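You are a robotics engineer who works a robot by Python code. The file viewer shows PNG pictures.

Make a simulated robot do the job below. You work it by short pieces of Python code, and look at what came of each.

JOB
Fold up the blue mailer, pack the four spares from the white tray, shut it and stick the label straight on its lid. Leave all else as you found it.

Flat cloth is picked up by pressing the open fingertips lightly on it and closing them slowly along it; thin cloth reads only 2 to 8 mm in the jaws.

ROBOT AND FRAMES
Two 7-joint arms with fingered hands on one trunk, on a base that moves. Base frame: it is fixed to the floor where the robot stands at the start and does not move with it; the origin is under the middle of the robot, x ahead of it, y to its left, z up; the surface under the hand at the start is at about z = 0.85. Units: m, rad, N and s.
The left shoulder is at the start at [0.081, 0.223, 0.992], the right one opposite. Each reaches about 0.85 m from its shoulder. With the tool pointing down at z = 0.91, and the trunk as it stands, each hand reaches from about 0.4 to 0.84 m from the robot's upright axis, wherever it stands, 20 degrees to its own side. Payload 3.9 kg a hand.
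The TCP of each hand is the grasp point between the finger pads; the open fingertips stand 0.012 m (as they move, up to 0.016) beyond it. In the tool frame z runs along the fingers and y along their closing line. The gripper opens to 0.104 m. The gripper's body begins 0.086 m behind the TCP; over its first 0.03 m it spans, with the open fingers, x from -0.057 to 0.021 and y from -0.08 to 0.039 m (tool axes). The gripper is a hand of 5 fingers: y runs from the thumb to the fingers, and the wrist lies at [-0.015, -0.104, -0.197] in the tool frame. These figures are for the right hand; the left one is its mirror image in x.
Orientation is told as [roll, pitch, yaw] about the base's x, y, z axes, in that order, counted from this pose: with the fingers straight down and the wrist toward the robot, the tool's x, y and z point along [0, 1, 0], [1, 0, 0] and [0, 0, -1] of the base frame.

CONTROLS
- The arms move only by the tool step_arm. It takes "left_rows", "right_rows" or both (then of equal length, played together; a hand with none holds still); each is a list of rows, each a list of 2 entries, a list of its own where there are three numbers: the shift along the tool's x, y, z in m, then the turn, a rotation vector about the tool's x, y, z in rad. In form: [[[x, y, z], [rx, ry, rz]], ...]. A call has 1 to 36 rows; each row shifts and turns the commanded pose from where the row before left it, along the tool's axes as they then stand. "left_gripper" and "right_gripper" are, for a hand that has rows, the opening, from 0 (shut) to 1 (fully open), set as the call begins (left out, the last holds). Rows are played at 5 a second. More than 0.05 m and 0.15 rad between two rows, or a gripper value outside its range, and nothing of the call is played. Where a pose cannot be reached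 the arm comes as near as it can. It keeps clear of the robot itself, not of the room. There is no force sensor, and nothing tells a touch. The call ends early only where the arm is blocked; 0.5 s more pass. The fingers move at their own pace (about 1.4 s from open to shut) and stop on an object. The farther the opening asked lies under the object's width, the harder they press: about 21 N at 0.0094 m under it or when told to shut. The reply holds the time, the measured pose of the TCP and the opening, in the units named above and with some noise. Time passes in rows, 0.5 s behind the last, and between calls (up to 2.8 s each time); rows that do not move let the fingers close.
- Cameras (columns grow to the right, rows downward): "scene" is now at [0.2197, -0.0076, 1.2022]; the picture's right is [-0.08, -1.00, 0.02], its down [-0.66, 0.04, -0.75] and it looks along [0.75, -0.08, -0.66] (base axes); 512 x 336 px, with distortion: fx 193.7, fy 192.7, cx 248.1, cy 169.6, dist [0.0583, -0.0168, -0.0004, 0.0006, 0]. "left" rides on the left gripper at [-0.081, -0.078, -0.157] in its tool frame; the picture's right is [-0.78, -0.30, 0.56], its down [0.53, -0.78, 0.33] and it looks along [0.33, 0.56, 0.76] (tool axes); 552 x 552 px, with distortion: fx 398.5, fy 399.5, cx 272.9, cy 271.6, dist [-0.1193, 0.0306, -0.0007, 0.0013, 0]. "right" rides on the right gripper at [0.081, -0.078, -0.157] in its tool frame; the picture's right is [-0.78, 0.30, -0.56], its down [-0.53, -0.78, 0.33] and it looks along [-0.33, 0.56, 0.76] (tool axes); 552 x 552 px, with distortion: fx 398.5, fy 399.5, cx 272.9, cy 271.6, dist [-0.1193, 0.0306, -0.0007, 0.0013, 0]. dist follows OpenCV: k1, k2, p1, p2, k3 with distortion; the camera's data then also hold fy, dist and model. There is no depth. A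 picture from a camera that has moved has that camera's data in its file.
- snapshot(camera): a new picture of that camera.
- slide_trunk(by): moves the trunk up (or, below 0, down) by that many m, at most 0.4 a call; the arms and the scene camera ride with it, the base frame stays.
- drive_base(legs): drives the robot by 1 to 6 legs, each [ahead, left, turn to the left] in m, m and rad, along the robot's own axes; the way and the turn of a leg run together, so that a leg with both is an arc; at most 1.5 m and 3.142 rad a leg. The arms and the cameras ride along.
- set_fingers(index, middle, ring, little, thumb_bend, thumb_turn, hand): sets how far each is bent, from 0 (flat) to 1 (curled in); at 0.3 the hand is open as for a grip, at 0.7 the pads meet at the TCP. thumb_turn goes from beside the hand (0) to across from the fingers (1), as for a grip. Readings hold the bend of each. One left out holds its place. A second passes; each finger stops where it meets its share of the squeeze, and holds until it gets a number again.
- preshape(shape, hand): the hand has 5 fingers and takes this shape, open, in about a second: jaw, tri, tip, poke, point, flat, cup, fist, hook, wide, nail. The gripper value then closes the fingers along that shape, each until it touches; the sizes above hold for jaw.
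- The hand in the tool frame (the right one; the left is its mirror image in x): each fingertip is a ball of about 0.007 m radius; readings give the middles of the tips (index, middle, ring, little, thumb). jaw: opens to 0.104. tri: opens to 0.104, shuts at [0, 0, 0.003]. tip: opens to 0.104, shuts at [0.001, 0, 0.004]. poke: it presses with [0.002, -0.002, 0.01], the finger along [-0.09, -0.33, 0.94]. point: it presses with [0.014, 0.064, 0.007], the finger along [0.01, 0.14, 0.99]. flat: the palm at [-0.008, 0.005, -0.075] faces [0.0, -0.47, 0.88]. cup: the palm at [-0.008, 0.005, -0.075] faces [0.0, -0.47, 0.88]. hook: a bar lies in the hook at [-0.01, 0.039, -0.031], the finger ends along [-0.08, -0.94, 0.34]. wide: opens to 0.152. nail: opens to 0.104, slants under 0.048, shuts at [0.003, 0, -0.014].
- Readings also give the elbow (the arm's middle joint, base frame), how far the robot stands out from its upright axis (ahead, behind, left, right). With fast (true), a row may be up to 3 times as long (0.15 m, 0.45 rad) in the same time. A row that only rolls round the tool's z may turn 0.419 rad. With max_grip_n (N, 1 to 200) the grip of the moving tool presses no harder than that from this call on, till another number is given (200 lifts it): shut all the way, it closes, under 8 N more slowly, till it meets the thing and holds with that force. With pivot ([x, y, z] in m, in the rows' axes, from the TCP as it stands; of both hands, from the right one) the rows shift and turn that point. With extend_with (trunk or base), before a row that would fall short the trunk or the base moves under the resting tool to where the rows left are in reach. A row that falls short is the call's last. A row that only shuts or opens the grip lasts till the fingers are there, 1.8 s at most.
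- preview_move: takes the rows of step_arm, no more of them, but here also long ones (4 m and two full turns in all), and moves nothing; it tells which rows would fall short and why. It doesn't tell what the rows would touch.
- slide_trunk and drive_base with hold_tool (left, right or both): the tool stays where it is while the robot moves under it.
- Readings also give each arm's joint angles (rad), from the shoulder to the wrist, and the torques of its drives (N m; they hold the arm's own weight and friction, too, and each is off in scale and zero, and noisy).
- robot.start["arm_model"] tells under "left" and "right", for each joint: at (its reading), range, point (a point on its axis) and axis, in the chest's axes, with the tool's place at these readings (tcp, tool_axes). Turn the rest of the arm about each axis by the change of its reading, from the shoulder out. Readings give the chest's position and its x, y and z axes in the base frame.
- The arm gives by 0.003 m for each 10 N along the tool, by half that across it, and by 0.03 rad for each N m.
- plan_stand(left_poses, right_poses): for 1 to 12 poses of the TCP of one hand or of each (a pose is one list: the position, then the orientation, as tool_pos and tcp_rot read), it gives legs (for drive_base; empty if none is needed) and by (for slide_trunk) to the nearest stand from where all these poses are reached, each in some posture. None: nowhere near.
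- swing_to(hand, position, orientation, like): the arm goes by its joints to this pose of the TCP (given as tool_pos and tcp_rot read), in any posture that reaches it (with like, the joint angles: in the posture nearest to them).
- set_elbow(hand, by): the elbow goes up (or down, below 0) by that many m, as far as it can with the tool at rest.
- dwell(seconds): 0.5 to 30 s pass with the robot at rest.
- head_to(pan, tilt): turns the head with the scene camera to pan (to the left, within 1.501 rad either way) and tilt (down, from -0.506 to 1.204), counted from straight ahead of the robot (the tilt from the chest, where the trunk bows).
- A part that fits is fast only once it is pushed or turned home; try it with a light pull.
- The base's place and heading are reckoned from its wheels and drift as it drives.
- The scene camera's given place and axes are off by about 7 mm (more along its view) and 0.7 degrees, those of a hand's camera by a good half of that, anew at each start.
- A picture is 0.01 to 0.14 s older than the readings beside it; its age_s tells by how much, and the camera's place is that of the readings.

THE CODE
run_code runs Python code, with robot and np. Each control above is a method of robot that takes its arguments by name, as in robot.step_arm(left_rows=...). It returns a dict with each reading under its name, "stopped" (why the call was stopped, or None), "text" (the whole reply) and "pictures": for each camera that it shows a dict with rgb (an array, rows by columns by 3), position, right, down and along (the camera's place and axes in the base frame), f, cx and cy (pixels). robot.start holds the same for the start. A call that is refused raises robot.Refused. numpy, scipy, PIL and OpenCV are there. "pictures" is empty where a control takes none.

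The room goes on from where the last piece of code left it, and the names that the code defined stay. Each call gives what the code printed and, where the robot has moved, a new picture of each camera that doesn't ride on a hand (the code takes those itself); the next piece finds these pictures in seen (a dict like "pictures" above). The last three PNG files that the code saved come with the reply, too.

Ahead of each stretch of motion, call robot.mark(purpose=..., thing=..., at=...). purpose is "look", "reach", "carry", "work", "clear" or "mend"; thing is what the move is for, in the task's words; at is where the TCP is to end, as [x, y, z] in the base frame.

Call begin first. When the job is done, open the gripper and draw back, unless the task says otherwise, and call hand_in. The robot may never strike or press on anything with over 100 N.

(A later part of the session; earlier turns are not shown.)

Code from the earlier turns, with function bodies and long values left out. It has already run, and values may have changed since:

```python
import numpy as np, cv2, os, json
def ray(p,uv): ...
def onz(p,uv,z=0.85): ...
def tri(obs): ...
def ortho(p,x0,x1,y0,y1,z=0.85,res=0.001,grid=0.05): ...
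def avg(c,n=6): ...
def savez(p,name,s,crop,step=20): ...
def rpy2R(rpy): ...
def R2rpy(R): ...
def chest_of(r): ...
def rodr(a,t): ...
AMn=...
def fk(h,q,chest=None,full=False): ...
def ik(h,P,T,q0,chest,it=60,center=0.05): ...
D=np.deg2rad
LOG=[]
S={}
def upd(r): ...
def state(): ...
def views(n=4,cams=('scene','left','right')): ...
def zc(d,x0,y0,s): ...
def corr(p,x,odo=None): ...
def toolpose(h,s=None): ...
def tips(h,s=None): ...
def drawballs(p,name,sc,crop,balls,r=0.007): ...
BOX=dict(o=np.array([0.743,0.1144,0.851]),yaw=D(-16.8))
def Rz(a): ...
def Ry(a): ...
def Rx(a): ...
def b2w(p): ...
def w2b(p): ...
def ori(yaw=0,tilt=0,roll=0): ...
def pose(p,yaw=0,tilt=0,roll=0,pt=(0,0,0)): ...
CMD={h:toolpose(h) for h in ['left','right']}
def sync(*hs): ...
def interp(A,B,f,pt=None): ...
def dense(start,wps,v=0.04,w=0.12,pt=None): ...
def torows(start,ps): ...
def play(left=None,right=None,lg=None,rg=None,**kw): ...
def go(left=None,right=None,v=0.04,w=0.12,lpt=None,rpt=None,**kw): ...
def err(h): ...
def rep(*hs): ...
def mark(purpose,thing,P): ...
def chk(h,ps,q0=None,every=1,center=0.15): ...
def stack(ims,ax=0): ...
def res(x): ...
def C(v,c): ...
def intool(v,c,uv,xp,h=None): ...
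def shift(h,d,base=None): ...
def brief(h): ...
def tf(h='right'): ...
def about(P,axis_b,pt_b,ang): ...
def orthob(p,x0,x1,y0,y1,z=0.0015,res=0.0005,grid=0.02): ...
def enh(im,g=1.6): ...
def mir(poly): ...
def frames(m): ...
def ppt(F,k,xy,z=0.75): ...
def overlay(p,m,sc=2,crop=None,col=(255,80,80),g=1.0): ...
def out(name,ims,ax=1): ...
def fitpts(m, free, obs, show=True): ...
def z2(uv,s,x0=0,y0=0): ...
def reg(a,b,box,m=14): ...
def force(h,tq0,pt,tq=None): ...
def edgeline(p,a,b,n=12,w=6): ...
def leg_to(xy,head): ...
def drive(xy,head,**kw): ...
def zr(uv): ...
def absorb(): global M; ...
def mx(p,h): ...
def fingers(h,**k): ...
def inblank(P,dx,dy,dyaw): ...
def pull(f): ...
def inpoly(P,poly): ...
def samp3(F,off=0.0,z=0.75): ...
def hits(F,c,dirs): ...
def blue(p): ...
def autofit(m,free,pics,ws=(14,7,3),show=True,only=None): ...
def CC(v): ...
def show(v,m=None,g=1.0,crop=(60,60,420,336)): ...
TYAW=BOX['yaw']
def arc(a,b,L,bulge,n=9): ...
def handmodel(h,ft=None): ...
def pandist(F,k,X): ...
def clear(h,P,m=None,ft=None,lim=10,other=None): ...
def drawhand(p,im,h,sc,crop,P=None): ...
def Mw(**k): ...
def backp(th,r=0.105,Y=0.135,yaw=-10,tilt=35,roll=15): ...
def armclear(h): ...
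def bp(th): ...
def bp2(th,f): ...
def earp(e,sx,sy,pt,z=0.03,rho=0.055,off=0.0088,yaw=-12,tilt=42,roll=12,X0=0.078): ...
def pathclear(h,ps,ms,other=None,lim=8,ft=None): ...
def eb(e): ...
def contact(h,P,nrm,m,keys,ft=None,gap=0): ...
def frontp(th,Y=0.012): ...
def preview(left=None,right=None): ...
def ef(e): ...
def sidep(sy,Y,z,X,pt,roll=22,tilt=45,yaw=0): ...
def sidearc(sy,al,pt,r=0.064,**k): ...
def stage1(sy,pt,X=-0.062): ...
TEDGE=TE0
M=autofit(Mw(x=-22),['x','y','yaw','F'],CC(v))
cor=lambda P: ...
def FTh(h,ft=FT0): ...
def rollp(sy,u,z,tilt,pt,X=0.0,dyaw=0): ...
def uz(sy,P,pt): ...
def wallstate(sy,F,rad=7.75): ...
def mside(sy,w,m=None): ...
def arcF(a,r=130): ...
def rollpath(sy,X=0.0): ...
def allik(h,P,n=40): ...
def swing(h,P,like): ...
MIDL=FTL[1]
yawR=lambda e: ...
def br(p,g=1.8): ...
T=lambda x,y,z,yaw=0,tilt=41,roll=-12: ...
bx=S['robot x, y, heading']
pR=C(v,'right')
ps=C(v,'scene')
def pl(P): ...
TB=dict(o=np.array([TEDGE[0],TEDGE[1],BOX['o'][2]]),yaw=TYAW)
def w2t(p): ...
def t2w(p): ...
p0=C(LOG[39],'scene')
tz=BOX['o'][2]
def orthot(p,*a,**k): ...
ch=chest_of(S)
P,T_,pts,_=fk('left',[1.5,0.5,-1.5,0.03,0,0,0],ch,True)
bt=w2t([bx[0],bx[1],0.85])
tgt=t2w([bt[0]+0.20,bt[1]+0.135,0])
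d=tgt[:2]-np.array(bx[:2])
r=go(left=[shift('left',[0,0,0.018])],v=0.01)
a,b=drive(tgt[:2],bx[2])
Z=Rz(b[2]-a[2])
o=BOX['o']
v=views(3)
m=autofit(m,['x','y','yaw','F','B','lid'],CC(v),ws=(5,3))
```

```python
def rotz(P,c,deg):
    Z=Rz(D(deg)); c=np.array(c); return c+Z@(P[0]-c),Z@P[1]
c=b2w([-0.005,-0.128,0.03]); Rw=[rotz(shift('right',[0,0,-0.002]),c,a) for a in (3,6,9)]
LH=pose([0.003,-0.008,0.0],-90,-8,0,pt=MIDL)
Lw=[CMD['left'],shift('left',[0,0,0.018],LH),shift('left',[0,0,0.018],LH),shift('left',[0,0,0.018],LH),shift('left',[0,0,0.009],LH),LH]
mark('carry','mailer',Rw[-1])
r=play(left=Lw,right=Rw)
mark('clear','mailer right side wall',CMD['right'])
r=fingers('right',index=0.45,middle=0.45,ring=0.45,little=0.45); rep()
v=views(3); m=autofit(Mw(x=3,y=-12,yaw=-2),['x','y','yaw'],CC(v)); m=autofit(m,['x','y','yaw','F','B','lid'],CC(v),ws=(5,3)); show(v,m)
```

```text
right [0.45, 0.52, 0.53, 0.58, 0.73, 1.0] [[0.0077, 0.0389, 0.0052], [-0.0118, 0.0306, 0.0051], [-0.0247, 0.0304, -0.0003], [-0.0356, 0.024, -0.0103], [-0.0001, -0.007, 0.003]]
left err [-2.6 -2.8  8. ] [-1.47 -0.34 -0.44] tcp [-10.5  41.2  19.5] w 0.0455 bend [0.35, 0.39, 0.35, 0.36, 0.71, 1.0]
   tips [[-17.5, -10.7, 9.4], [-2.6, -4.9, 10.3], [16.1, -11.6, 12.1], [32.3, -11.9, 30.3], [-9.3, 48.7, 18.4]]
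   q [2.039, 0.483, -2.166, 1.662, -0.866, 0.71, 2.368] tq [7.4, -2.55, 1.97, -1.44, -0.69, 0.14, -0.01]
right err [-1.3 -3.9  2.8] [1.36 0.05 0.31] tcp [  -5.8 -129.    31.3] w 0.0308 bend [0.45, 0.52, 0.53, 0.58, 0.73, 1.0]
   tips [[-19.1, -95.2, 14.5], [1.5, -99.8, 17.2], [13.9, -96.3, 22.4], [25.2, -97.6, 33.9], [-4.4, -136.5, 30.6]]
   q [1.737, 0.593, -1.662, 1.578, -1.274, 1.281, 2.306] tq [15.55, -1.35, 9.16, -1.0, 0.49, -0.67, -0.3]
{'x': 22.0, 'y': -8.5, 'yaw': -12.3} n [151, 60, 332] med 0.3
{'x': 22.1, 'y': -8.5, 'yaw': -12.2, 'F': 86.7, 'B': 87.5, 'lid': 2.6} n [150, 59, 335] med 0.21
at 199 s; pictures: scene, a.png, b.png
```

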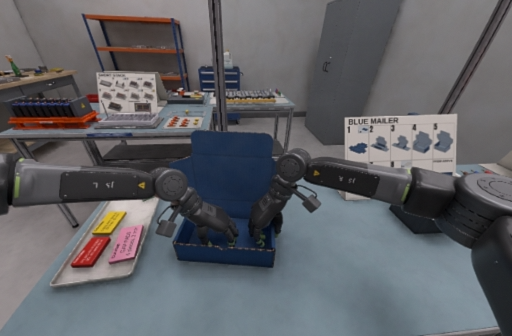

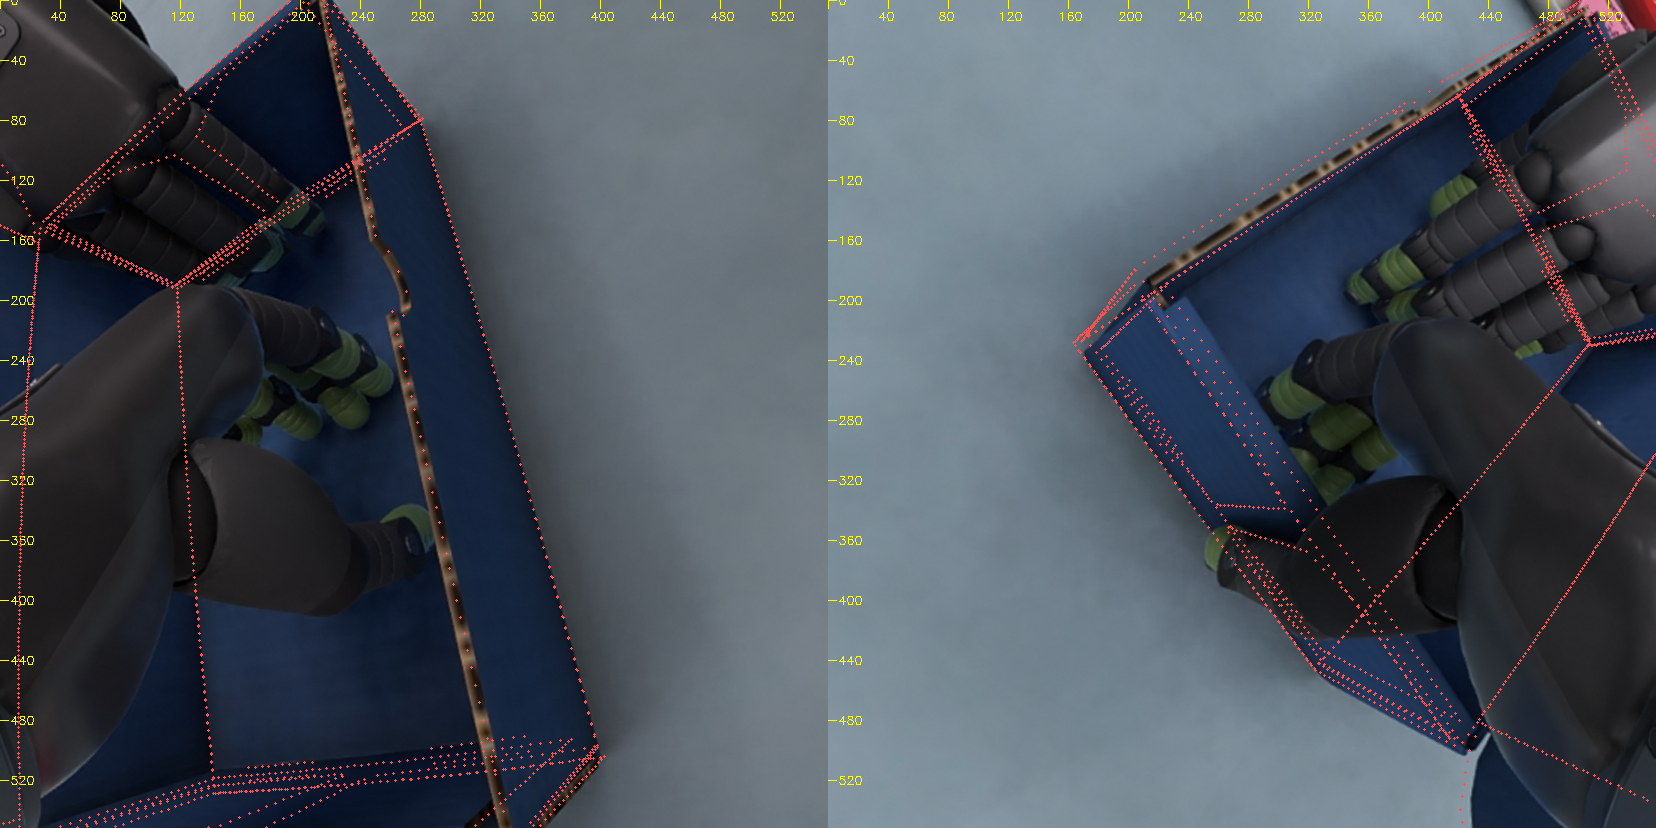

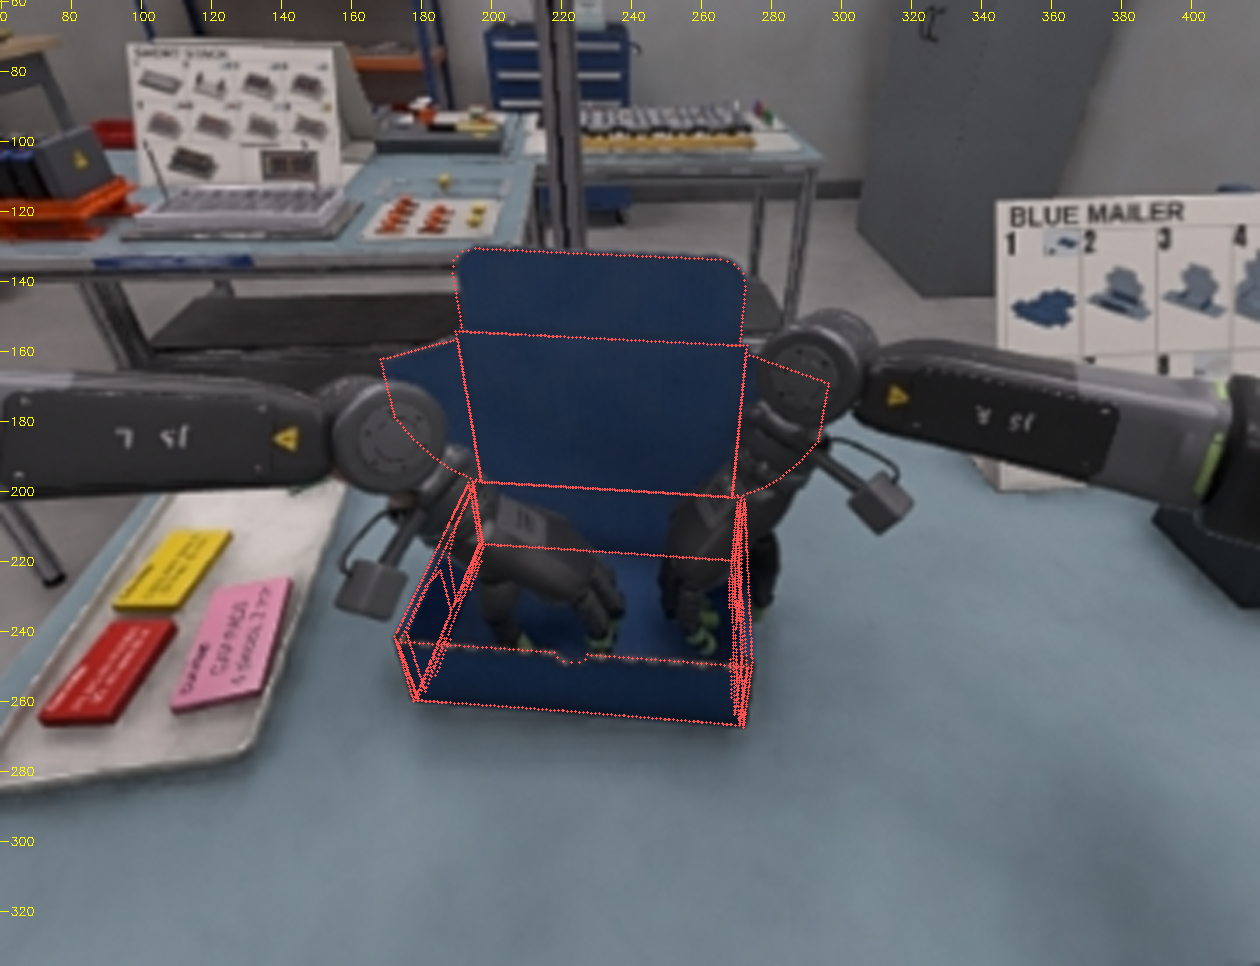

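```python
M.update({k:m[k] for k in ('x','y','yaw','F','B','lid')}); absorb()
print(w2b([S['robot x, y, heading'][0],S['robot x, y, heading'][1],0.85]),np.round(w2b(tips('left')),3))
FTR=np.array([[0.0077,0.0389,0.0052],[-0.0115,0.038,0.0051],[-0.027,0.038,0.001],[-0.042,0.038,-0.013],[0,-0.007,0.003]])
def flapp(h,th,yaw,ft,s=0.060,d=0.046,tilt=48,m=None):
    sy=1 if h=='left' else -1; k='dL' if sy>0 else 'dR'; mm=dict(m or M); mm[k]=th; F=frames(mm)
    c=ppt(F,k,[155.5+s*1000,sy*(112.5+d*1000)])[0]; n=-F[k][0][:,2]
    P=pose(c+n*0.008,-sy*yaw,tilt,0,pt=ft[0]); P,dd=contact(h,P,n,mm,[k],ft); return P,mm,dd
THS=(0,15,30,45,60,75,90,102,112)
yf=lambda th: float(np.interp(th,[0,60,90,112],[88,88,80,62]))
FW=[]
for th in THS:
    P,mm,dd=flapp('right',th,yf(th),FTR); FW.append(P); print(th,round(dd,4),np.round(w2b(P[0]+P[1]@FTR[0]),3),clear('right',P,mm,FTR,lim=7,other=toolpose('left')))
I=lambda x,y,z,yaw,tilt: pose([x,y,z],yaw,tilt,0,pt=FTR[0])
c0=CMD['right']
Ap=[shift('right',[0,-0.004,0.03]),I(-0.012,-0.10,0.09,100,-8),I(0.0,-0.15,0.115,96,15),I(0.02,-0.205,0.132,92,38),I(0.075,-0.21,0.136,88,48),I(0.106,-0.205,0.136,88,48),I(0.106,-0.205,0.136,88,48),I(0.104,-0.162,0.136,88,48)]
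Ad=dense(c0,Ap,0.028,0.12,FTR[0]); print(len(Ad),pathclear('right',Ad,M,other=toolpose('left'),lim=14,ft=FTR))
q=chk('right',Ad+FW,every=3,center=0.03)
print('wrist table frame',[np.round(w2t(P[0]+P[1]@np.array([-0.015,-0.104,-0.197])),3) for P in (Ad[-3],FW[0])])
```

```text
[-0.50117014 -0.09038155 -0.0008    ] [[-0.038 -0.011  0.009]
 [-0.025 -0.002  0.01 ]
 [-0.005 -0.004  0.012]
 [ 0.011 -0.001  0.03 ]
 [-0.043  0.049  0.018]]
0 0.0005 [ 0.091 -0.158  0.137] {'index:dR': 0, 'indextip:dR': 2, 'other indextip-little': 177}
15 -0.0015 [ 0.077 -0.159  0.137] {'index:dR': 0, 'indextip:dR': 0, 'other indextip-little': 171}
30 -0.0015 [ 0.065 -0.156  0.137] {'indextip:dR': 0, 'index:dR': 2, 'other indextip-little': 165}
45 -0.0015 [ 0.055 -0.15   0.137] {'indextip:dR': 0, 'index:dR': 3, 'other indextip-palm': 156}
60 -0.0015 [ 0.046 -0.141  0.137] {'indextip:dR': 0, 'index:dR': 3, 'other indextip-palm': 146}
75 -0.0015 [ 0.04  -0.131  0.137] {'indextip:dR': 0, 'index:dR': 4, 'other indextip-palm': 135}
90 -0.0015 [ 0.037 -0.119  0.137] {'indextip:dR': 0, 'middletip:dR': 4, 'index:dR': 4, 'other indextip-palm': 123}
102 -0.0015 [ 0.036 -0.109  0.137] {'indextip:dR': 0, 'middletip:dR': 3, 'index:dR': 4, 'other indextip-palm': 114}
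112 -0.0015 [ 0.038 -0.101  0.137] {'indextip:dR': 0, 'middletip:dR': 2, 'index:dR': 4, 'middle:dR': 7, 'other indextip-palm': 106}
20 {'thumbtip:oR': (-3, 0), 'thumb:oR': (0, 0), 'thumbtip:eBR': (1, 0), 'thumb:sR': (2, 0), 'thumbtip:iR': (3, 0), 'thumbtip:eFR': (4, 0), 'thumb:eBR': (4, 0), 'thumbtip:sR': (4, 2), 'thumb:iR': (6, 0), 'thumb:eFR': (7, 0), 'wrist:tuck': (12, 0), 'index:dR': (12, 19), 'indextip:sR': (13, 3), 'indextip:iR': (13, 3), 'palm:dR': (14, 8), 'other': (37, 0, 'other middle-middle')}
0 [ 1.76  0.57 -1.66  1.55 -1.27  1.31  2.32] e 0.0000 m 0.69 elbow [-0.12 -0.42  0.28] wrist [ 0.03 -0.15  0.26]
3 [ 1.81  0.67 -1.62  1.58 -1.17  1.28  2.37] e 0.0000 m 0.63 elbow [-0.13 -0.45  0.29] wrist [ 0.03 -0.19  0.3 ]
6 [ 1.74  0.87 -1.53  1.61 -1.    1.17  2.26] e 0.0000 m 0.74 elbow [-0.16 -0.5   0.27] wrist [ 0.04 -0.28  0.3 ]
9 [ 1.57  1.04 -1.41  1.57 -0.74  1.11  1.99] e 0.0000 m 0.90 elbow [-0.2  -0.55  0.24] wrist [ 0.05 -0.37  0.26]
12 [ 1.36  1.13 -1.29  1.46 -0.41  1.13  1.68] e 0.0000 m 0.87 elbow [-0.23 -0.56  0.21] wrist [ 0.05 -0.44  0.2 ]
15 [ 1.31  0.95 -1.23  1.11 -0.28  1.23  1.54] e 0.0000 m 0.78 elbow [-0.19 -0.53  0.19] wrist [ 0.1  -0.45  0.16]
18 [ 1.33  0.88 -1.24  1.06 -0.3   1.21  1.55] e 0.0000 m 0.79 elbow [-0.17 -0.51  0.18] wrist [ 0.12 -0.43  0.16]
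21 [ 1.3   0.94 -1.23  1.26 -0.3   1.07  1.58] e 0.0000 m 0.94 elbow [-0.19 -0.52  0.18] wrist [ 0.09 -0.41  0.17]
24 [ 1.26  1.   -1.23  1.44 -0.3   0.95  1.59] e 0.0000 m 1.06 elbow [-0.2  -0.54  0.18] wrist [ 0.06 -0.39  0.17]
27 [ 1.2   1.13 -1.26  1.85 -0.32  0.35  1.65] e 0.0000 m 0.66 elbow [-0.23 -0.57  0.19] wrist [-0.03 -0.35  0.17]
28 [ 1.24  1.16 -1.34  1.99 -0.35  0.09  1.69] e 0.0000 m 0.53 elbow [-0.24 -0.57  0.19] wrist [-0.06 -0.33  0.17]
wrist table frame [array([ 0.298, -0.33 ,  0.165]), array([ 0.291, -0.282,  0.166])]
at 199 s; pictures: none, as the robot has not moved
```

```python
Ap[0]=shift('right',[0,-0.006,0.02]); Ap.insert(1,shift('right',[0,-0.007,0.05]))
Ap[2]=I(-0.012,-0.11,0.098,102,-6)
Ad=dense(c0,Ap,0.028,0.12,FTR[0]); print(len(Ad),pathclear('right',Ad[1:],M,other=toolpose('left'),lim=12,ft=FTR))
mark('reach','mailer right dust flap',Ad[-1])
r=play(right=Ad); rep('right'); print(S['right_fingertips'])
v=views(2); m=autofit(M,['x','y','yaw','B','lid','dR'],CC(v),ws=(7,3)); show(v,m)
```

```text
21 {'thumbtip:oR': (1, 0), 'thumbtip:sR': (2, 1), 'thumb:oR': (4, 0), 'thumb:sR': (5, 0), 'thumbtip:eBR': (6, 0), 'thumbtip:iR': (8, 0), 'indextip:iR': (8, 3), 'indextip:sR': (8, 3), 'thumbtip:eFR': (9, 0), 'thumb:iR': (10, 0), 'middletip:sR': (12, 3), 'middletip:iR': (12, 3), 'other': (45, 0, 'other ring-middle')}
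right err [-0.5 -3.9  0. ] [1.28 0.11 0.5 ] tcp [ 110.2 -196.1  110.6] w 0.0328 bend [0.45, 0.45, 0.45, 0.45, 0.72, 1.0]
   tips [[105.2, -166.6, 138.5], [122.3, -168.9, 137.3], [138.5, -171.2, 140.7], [153.2, -179.1, 149.7], [111.3, -198.8, 102.1]]
   q [1.314, 0.867, -1.216, 1.1, -0.291, 1.175, 1.557] tq [14.59, 3.48, 7.04, 0.3, 0.75, -0.06, -0.46]
[[0.0058, 0.0403, 0.004], [-0.0113, 0.0382, 0.0034], [-0.0276, 0.0395, -0.0003], [-0.0425, 0.0415, -0.0119], [-0.0012, -0.0082, 0.0035]]
{'x': 0.1, 'y': -1.5, 'yaw': 0.1, 'B': 86.1, 'lid': 3.9, 'dR': -1.3} n [202, 211, 424] med 0.32
at 205 s; pictures: scene, a.png, b.png
```

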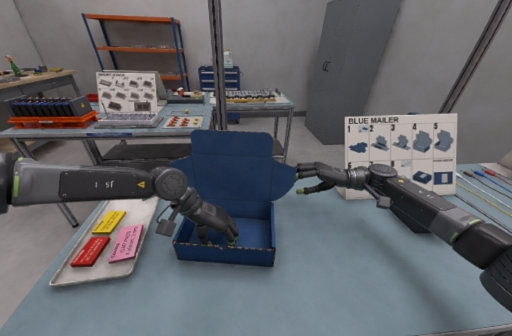

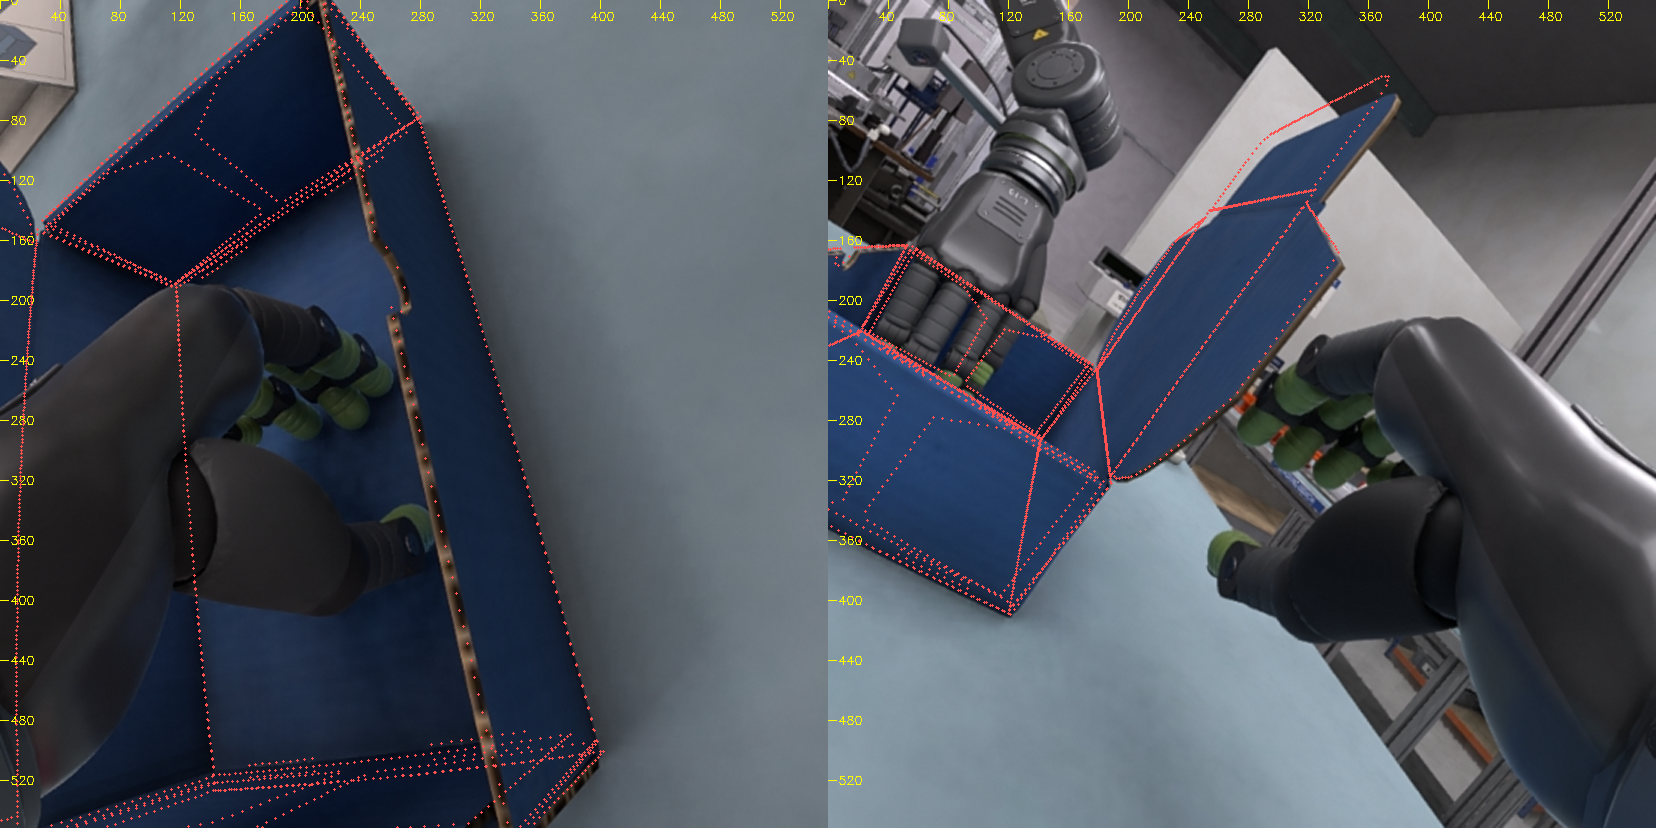

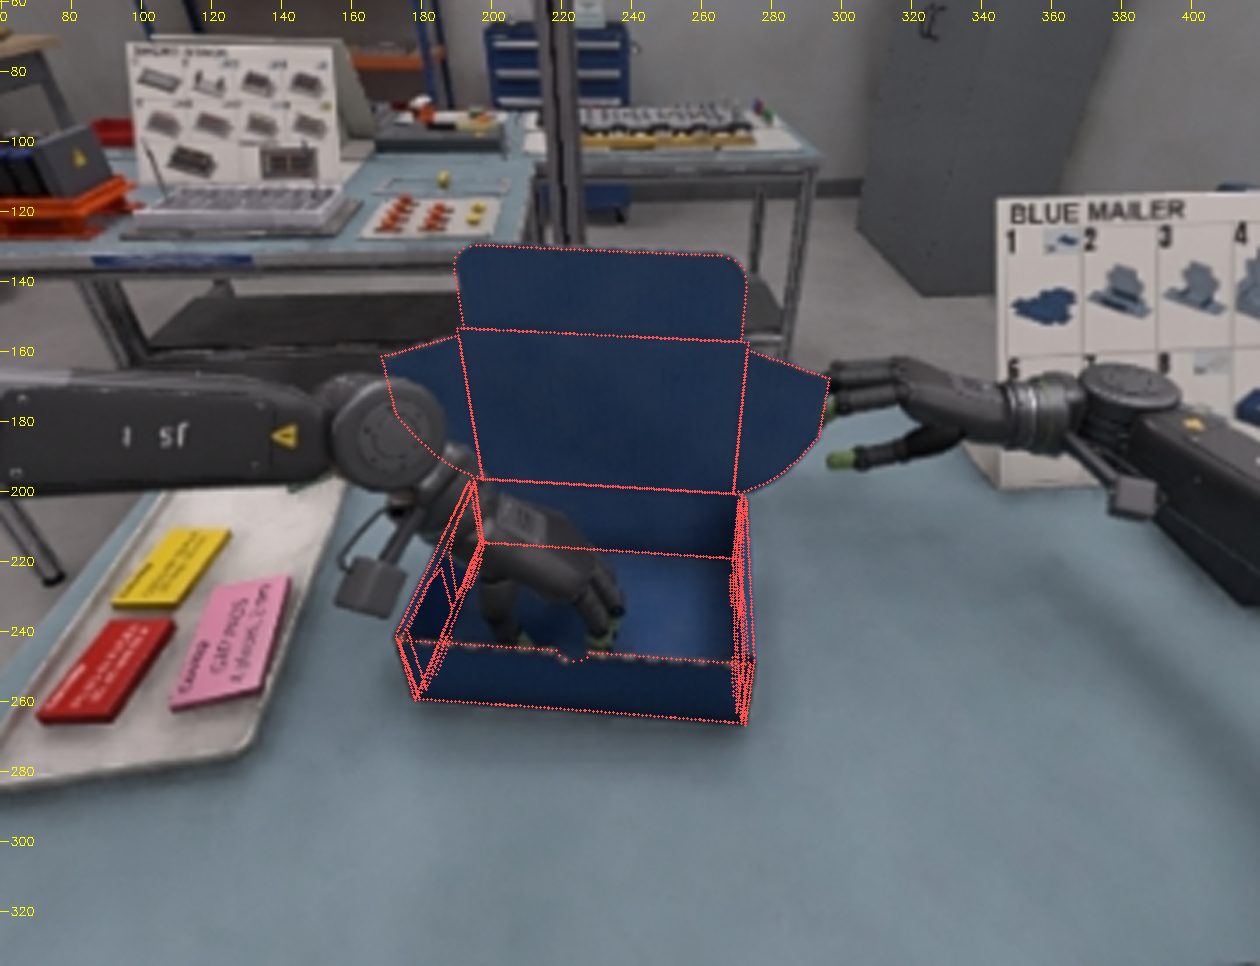

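```python
sync('right'); M.update(B=86.5,lid=3.3,y=-0.8,tuck=-6); absorb()
FTR=np.array(S['right_fingertips'])
yf=lambda th: float(np.interp(th,[0,60,90,110],[88,88,80,65]))
FW=[flapp('right',th,yf(th),FTR,tilt=48-3*th/110)[0] for th in (5,20,35,50,63,75,88,100,108)]
mark('work','mailer right dust flap',FW[5])
r=go(right=FW[:6],v=0.016,rpt=FTR[0]); rep()
v=views(2); m=autofit(Mw(dR=68,lid=10),['x','y','yaw','B','lid','dR','tuck'],CC(v)); show(v,m)
```

```text
left err [-2.1 -3.9  8.1] [-1.12 -0.7  -0.45] tcp [-42.6  41.9  19.6] w 0.0455 bend [0.35, 0.39, 0.35, 0.36, 0.71, 1.0]
   tips [[-38.5, -10.3, 9.3], [-25.1, -1.5, 10.2], [-5.4, -4.2, 12.1], [10.5, -1.1, 30.3], [-43.0, 49.4, 18.6]]
   q [2.042, 0.483, -2.166, 1.66, -0.866, 0.712, 2.37] tq [7.34, -2.58, 1.9, -1.17, -0.54, 0.11, 0.06]
right err [-0.6 -2.4 -0.8] [ 0.06  0.07 -0.12] tcp [  43.5 -164.4  109.8] w 0.0339 bend [0.44, 0.45, 0.45, 0.45, 0.72, 1.0]
   tips [[43.4, -133.1, 137.5], [57.9, -136.8, 134.9], [73.9, -140.3, 138.4], [88.0, -148.8, 147.9], [44.4, -167.7, 101.5]]
   q [1.262, 1.063, -1.241, 1.597, -0.342, 0.789, 1.651] tq [11.19, 2.02, 8.16, -0.05, 0.57, -0.06, -0.46]
{'x': 0.5, 'y': -2.1, 'yaw': 0.1, 'B': 89.2, 'lid': 4.6, 'dR': 72.3, 'tuck': -5.1} n [201, 228, 355] med 0.31
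at 209 s; pictures: scene, a.png, b.png
```

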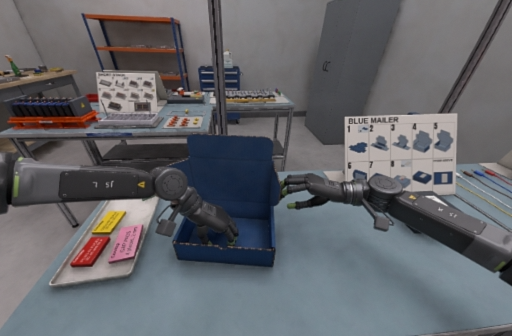

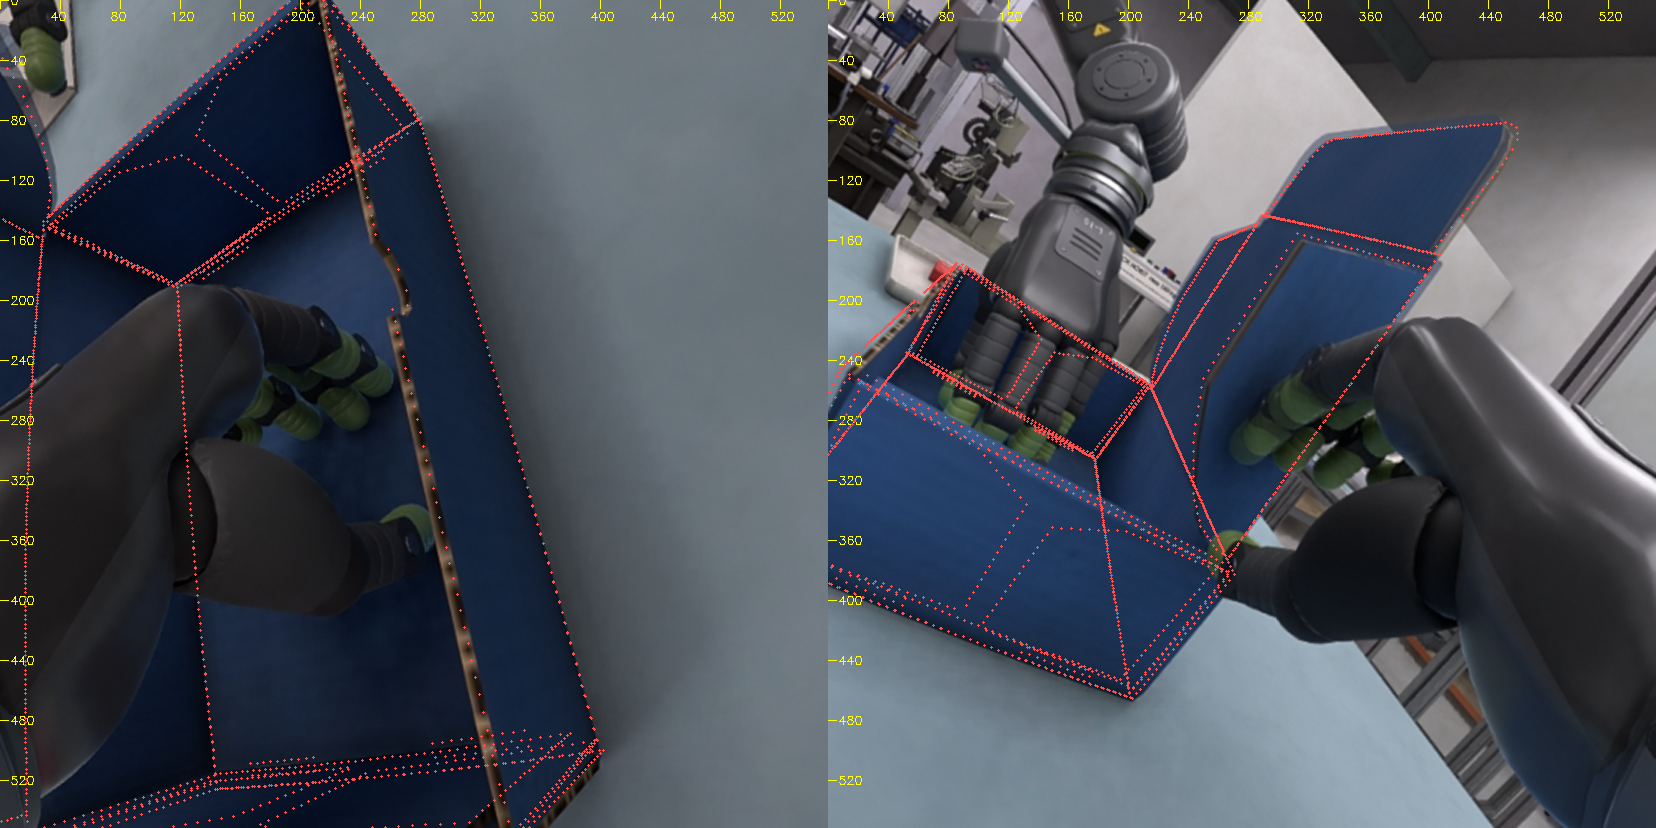

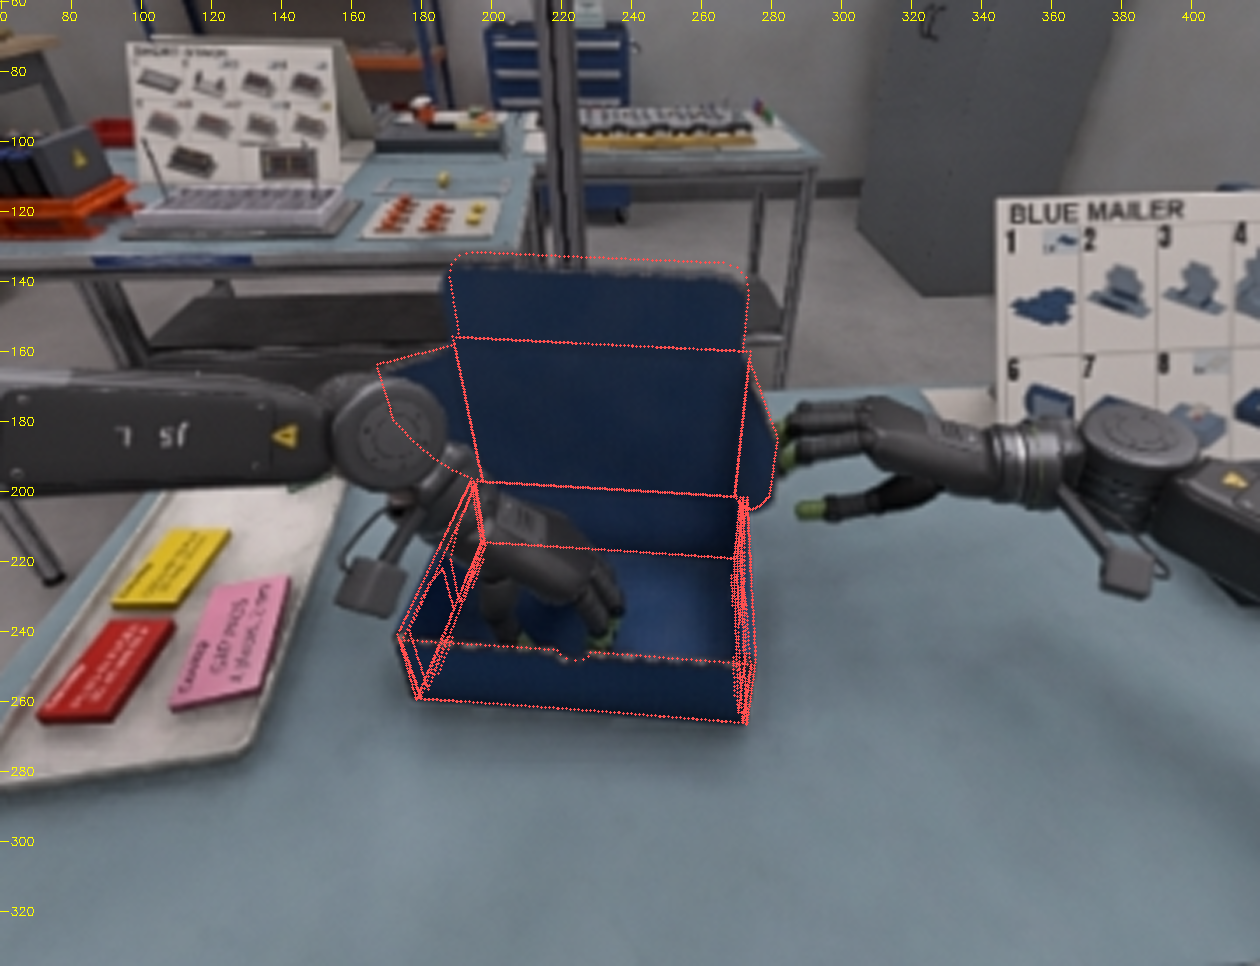

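```python
FW2=[shift('right',[-0.002,0.0035,0],p_) for p_ in FW[6:]]
mark('work','mailer right dust flap',FW2[-1])
r=go(right=FW2,v=0.012,rpt=FTR[0]); rep('right')
v=views(2); m=autofit(Mw(dR=106),['B','lid','dR'],CC(v)); show(v,m)
```

```text
right err [-1.3  0.1  0.6] [ 0.19  0.05 -0.4 ] tcp [  28.1 -131.9  111.7] w 0.0363 bend [0.42, 0.45, 0.45, 0.45, 0.72, 1.0]
   tips [[38.6, -100.5, 139.3], [50.8, -107.8, 137.0], [64.6, -117.9, 139.9], [75.5, -130.1, 149.4], [27.9, -135.4, 103.4]]
   q [1.335, 1.155, -1.4, 1.953, -0.482, 0.195, 1.855] tq [10.52, 1.67, 7.27, -0.35, -0.23, -0.28, -0.42]
{'B': 85.4, 'lid': 6.8, 'dR': 108.4} n [194, 162, 435] med 0.62
at 211 s; pictures: scene, a.png, b.png
```

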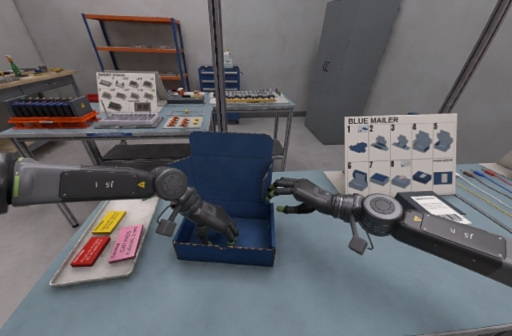

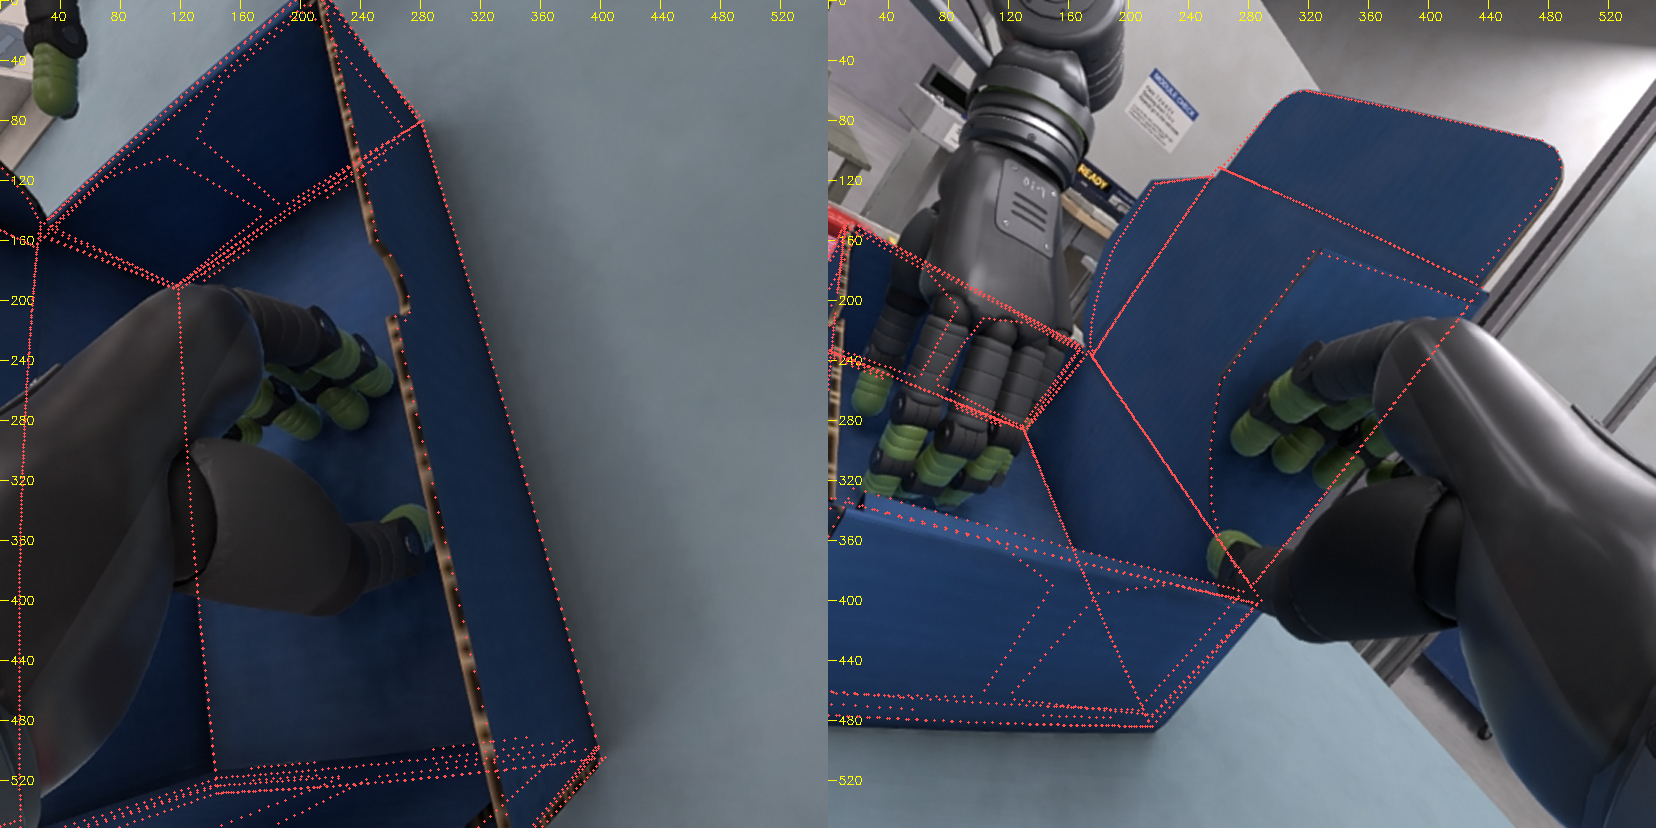

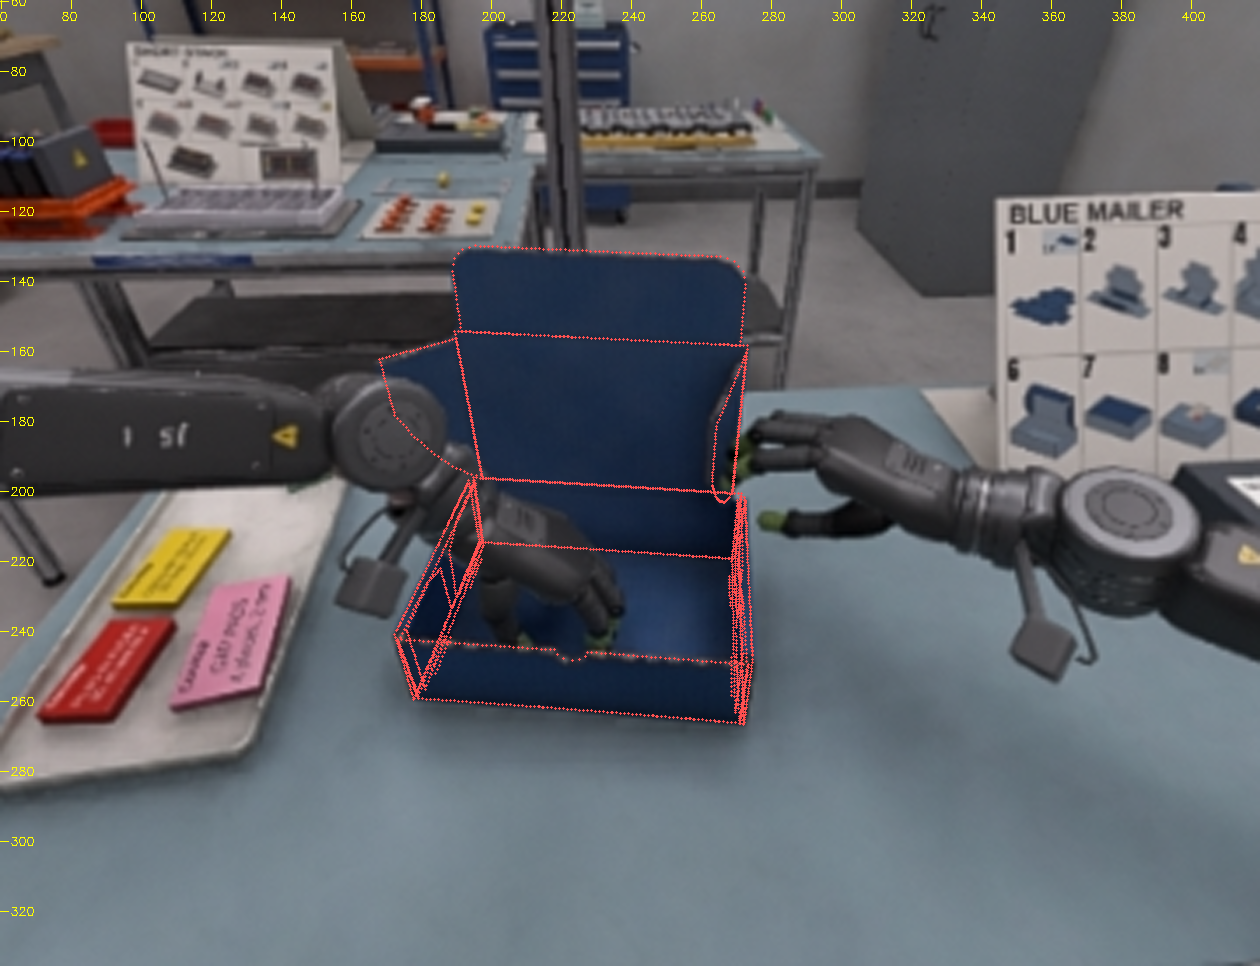

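```python
M.update(dR=66,B=86.5,lid=4)
FTL=np.array(S['left_fingertips']); c0=toolpose('left')
# left: unload, draw the front-left corner toward the robot, lift out
L1=shift('left',[0,0,0.008],c0); L2=shift('left',[-0.018,-0.002,0.008],c0); L3=shift('left',[-0.048,-0.012,0.008],c0); L4=shift('left',[-0.036,-0.014,0.03],c0); L5=shift('left',[-0.036,-0.01,0.095],c0)
print(clear('left',L2,M,lim=8)); mp=Mw(x=-22,y=-3.5,yaw=9.5)
for P in (L3,L4,L5): print(clear('left',P,mp,lim=12))
IL=lambda x,y,z,yaw,tilt: pose([x,y,z],yaw,tilt,0,pt=FTL[0])
L6=IL(-0.075,0.10,0.125,-79,10); L7=IL(-0.04,0.205,0.135,-78,36)
Ld=dense(c0,[L1,(*L2,0.018),(*L3,0.01),L4,L5,L6,L7],0.035,0.12,FTL[0]); print(len(Ld),pathclear('left',Ld[6:],mp,lim=14))
I=lambda x,y,z,yaw,tilt: pose([x,y,z],yaw,tilt,0,pt=FTR[0])
Rw=[I(0.034,-0.13,0.139,68,45),I(0.022,-0.165,0.14,70,44),I(-0.03,-0.175,0.15,70,42)]
Rd=dense(CMD['right'],Rw,0.018,0.12,FTR[0]); print(len(Rd),pathclear('right',Rd[3:],M,lim=14))
q=chk('left',Ld,every=4,center=0.03); chk('right',Rd,every=4,center=0.03)
```

```text
{'thumb:F': 3}
{'thumb:F': 5, 'index:F': 6, 'indextip:F': 7, 'indextip:base': 10, 'middletip:base': 11, 'thumbtip:F': 11, 'indextip:table': 11}
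{}
{}
18 {'thumb:F': (5, 0), 'index:F': (6, 0), 'indextip:F': (7, 0), 'indextip:base': (10, 0), 'middletip:base': (11, 0), 'thumbtip:F': (11, 0), 'indextip:table': (11, 0), 'middletip:table': (12, 0), 'ringtip:base': (13, 0)}
9 {'indextip:dR': (8, 0), 'index:dR': (10, 0)}
0 [ 2.03  0.5  -2.12  1.65 -0.9   0.75  2.39] e 0.0000 m 0.44 elbow [-0.25  0.32  0.34] wrist [-0.05  0.12  0.24]
4 [ 2.01  0.57 -2.06  1.8  -1.06  0.75  2.55] e 0.0000 m 0.45 elbow [-0.26  0.34  0.34] wrist [-0.08  0.12  0.24]
8 [ 2.05  0.59 -1.95  1.81 -1.04  0.88  2.61] e 0.0000 m 0.40 elbow [-0.27  0.34  0.35] wrist [-0.08  0.11  0.29]
12 [ 1.93  0.93 -1.76  1.76 -0.86  1.03  2.25] e 0.0000 m 0.75 elbow [-0.34  0.41  0.3 ] wrist [-0.09  0.25  0.3 ]
16 [ 1.59  1.07 -1.52  1.37 -0.46  1.25  1.68] e 0.0000 m 0.76 elbow [-0.38  0.43  0.24] wrist [-0.08  0.41  0.23]
17 [ 1.52  1.04 -1.47  1.22 -0.35  1.35  1.57] e 0.0000 m 0.66 elbow [-0.37  0.43  0.23] wrist [-0.07  0.45  0.21]
0 [ 1.3   1.18 -1.36  1.92 -0.45  0.27  1.82] e 0.0000 m 0.59 elbow [-0.24 -0.58  0.2 ] wrist [-0.04 -0.35  0.18]
4 [ 1.24  1.29 -1.27  1.9  -0.35  0.46  1.72] e 0.0000 m 0.62 elbow [-0.27 -0.6   0.21] wrist [-0.04 -0.4   0.18]
8 [ 1.26  1.45 -1.29  2.09 -0.39  0.41  1.8 ] e 0.0000 m 0.42 elbow [-0.31 -0.62  0.23] wrist [-0.09 -0.41  0.2 ]
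at 211 s; pictures: none, as the robot has not moved
```

```python
Ld=dense(CMD['left'],[L1,(*L2,0.018),(*L3,0.01),L4,L5,L6,L7],0.035,0.12,FTL[0])
Rw=[I(0.034,-0.13,0.139,68,45),I(0.025,-0.172,0.14,70,44),I(-0.035,-0.185,0.15,70,42)]
Rd=dense(CMD['right'],Rw,0.02,0.12,FTR[0])
mark('reach','mailer left dust flap',Ld[-1])
r=play(left=[CMD['left']]*2+Ld,right=Rd); rep()
sync('left','right')
v=views(3); m=autofit(mp,['x','y','yaw'],CC(v)); m=autofit(m,['x','y','yaw','F','B','lid','dR','tuck'],CC(v),ws=(7,3)); show(v,m)
```

```text
left err [-1.5 -2.3  0.7] [-0.39  0.01 -0.47] tcp [-44.4 248.2 108. ] w 0.0449 bend [0.35, 0.34, 0.35, 0.36, 0.71, 1.0]
   tips [[-41.9, 202.8, 136.0], [-25.5, 205.1, 135.6], [-9.1, 210.8, 138.3], [3.8, 224.9, 151.6], [-44.3, 253.1, 102.1]]
   q [1.721, 1.044, -1.815, 1.244, -0.166, 1.311, 1.454] tq [10.18, 0.13, 8.79, -0.5, 1.43, 0.0, 0.07]
right err [-0.4  2.3 -0.3] [ 0.2  -0.12 -0.05] tcp [ -41.1 -215.4  125.7] w 0.0271 bend [0.49, 0.45, 0.45, 0.45, 0.72, 1.0]
   tips [[-37.3, -186.0, 145.2], [-19.7, -188.6, 149.4], [-5.2, -197.5, 152.5], [6.6, -208.6, 162.4], [-41.2, -219.3, 117.6]]
   q [1.175, 1.489, -1.23, 2.107, -0.318, 0.431, 1.709] tq [6.39, 5.03, 7.74, -0.52, 0.16, -0.11, -0.31]
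{'x': -20.7, 'y': 0.5, 'yaw': 7.0} n [461, 431, 446] med 0.92
{'x': -20.4, 'y': -0.7, 'yaw': 7.1, 'F': 89.1, 'B': 92.0, 'lid': -2.3, 'dR': 79.1, 'tuck': 0.3} n [486, 423, 432] med 0.71
at 215 s; pictures: scene, a.png, b.png
```

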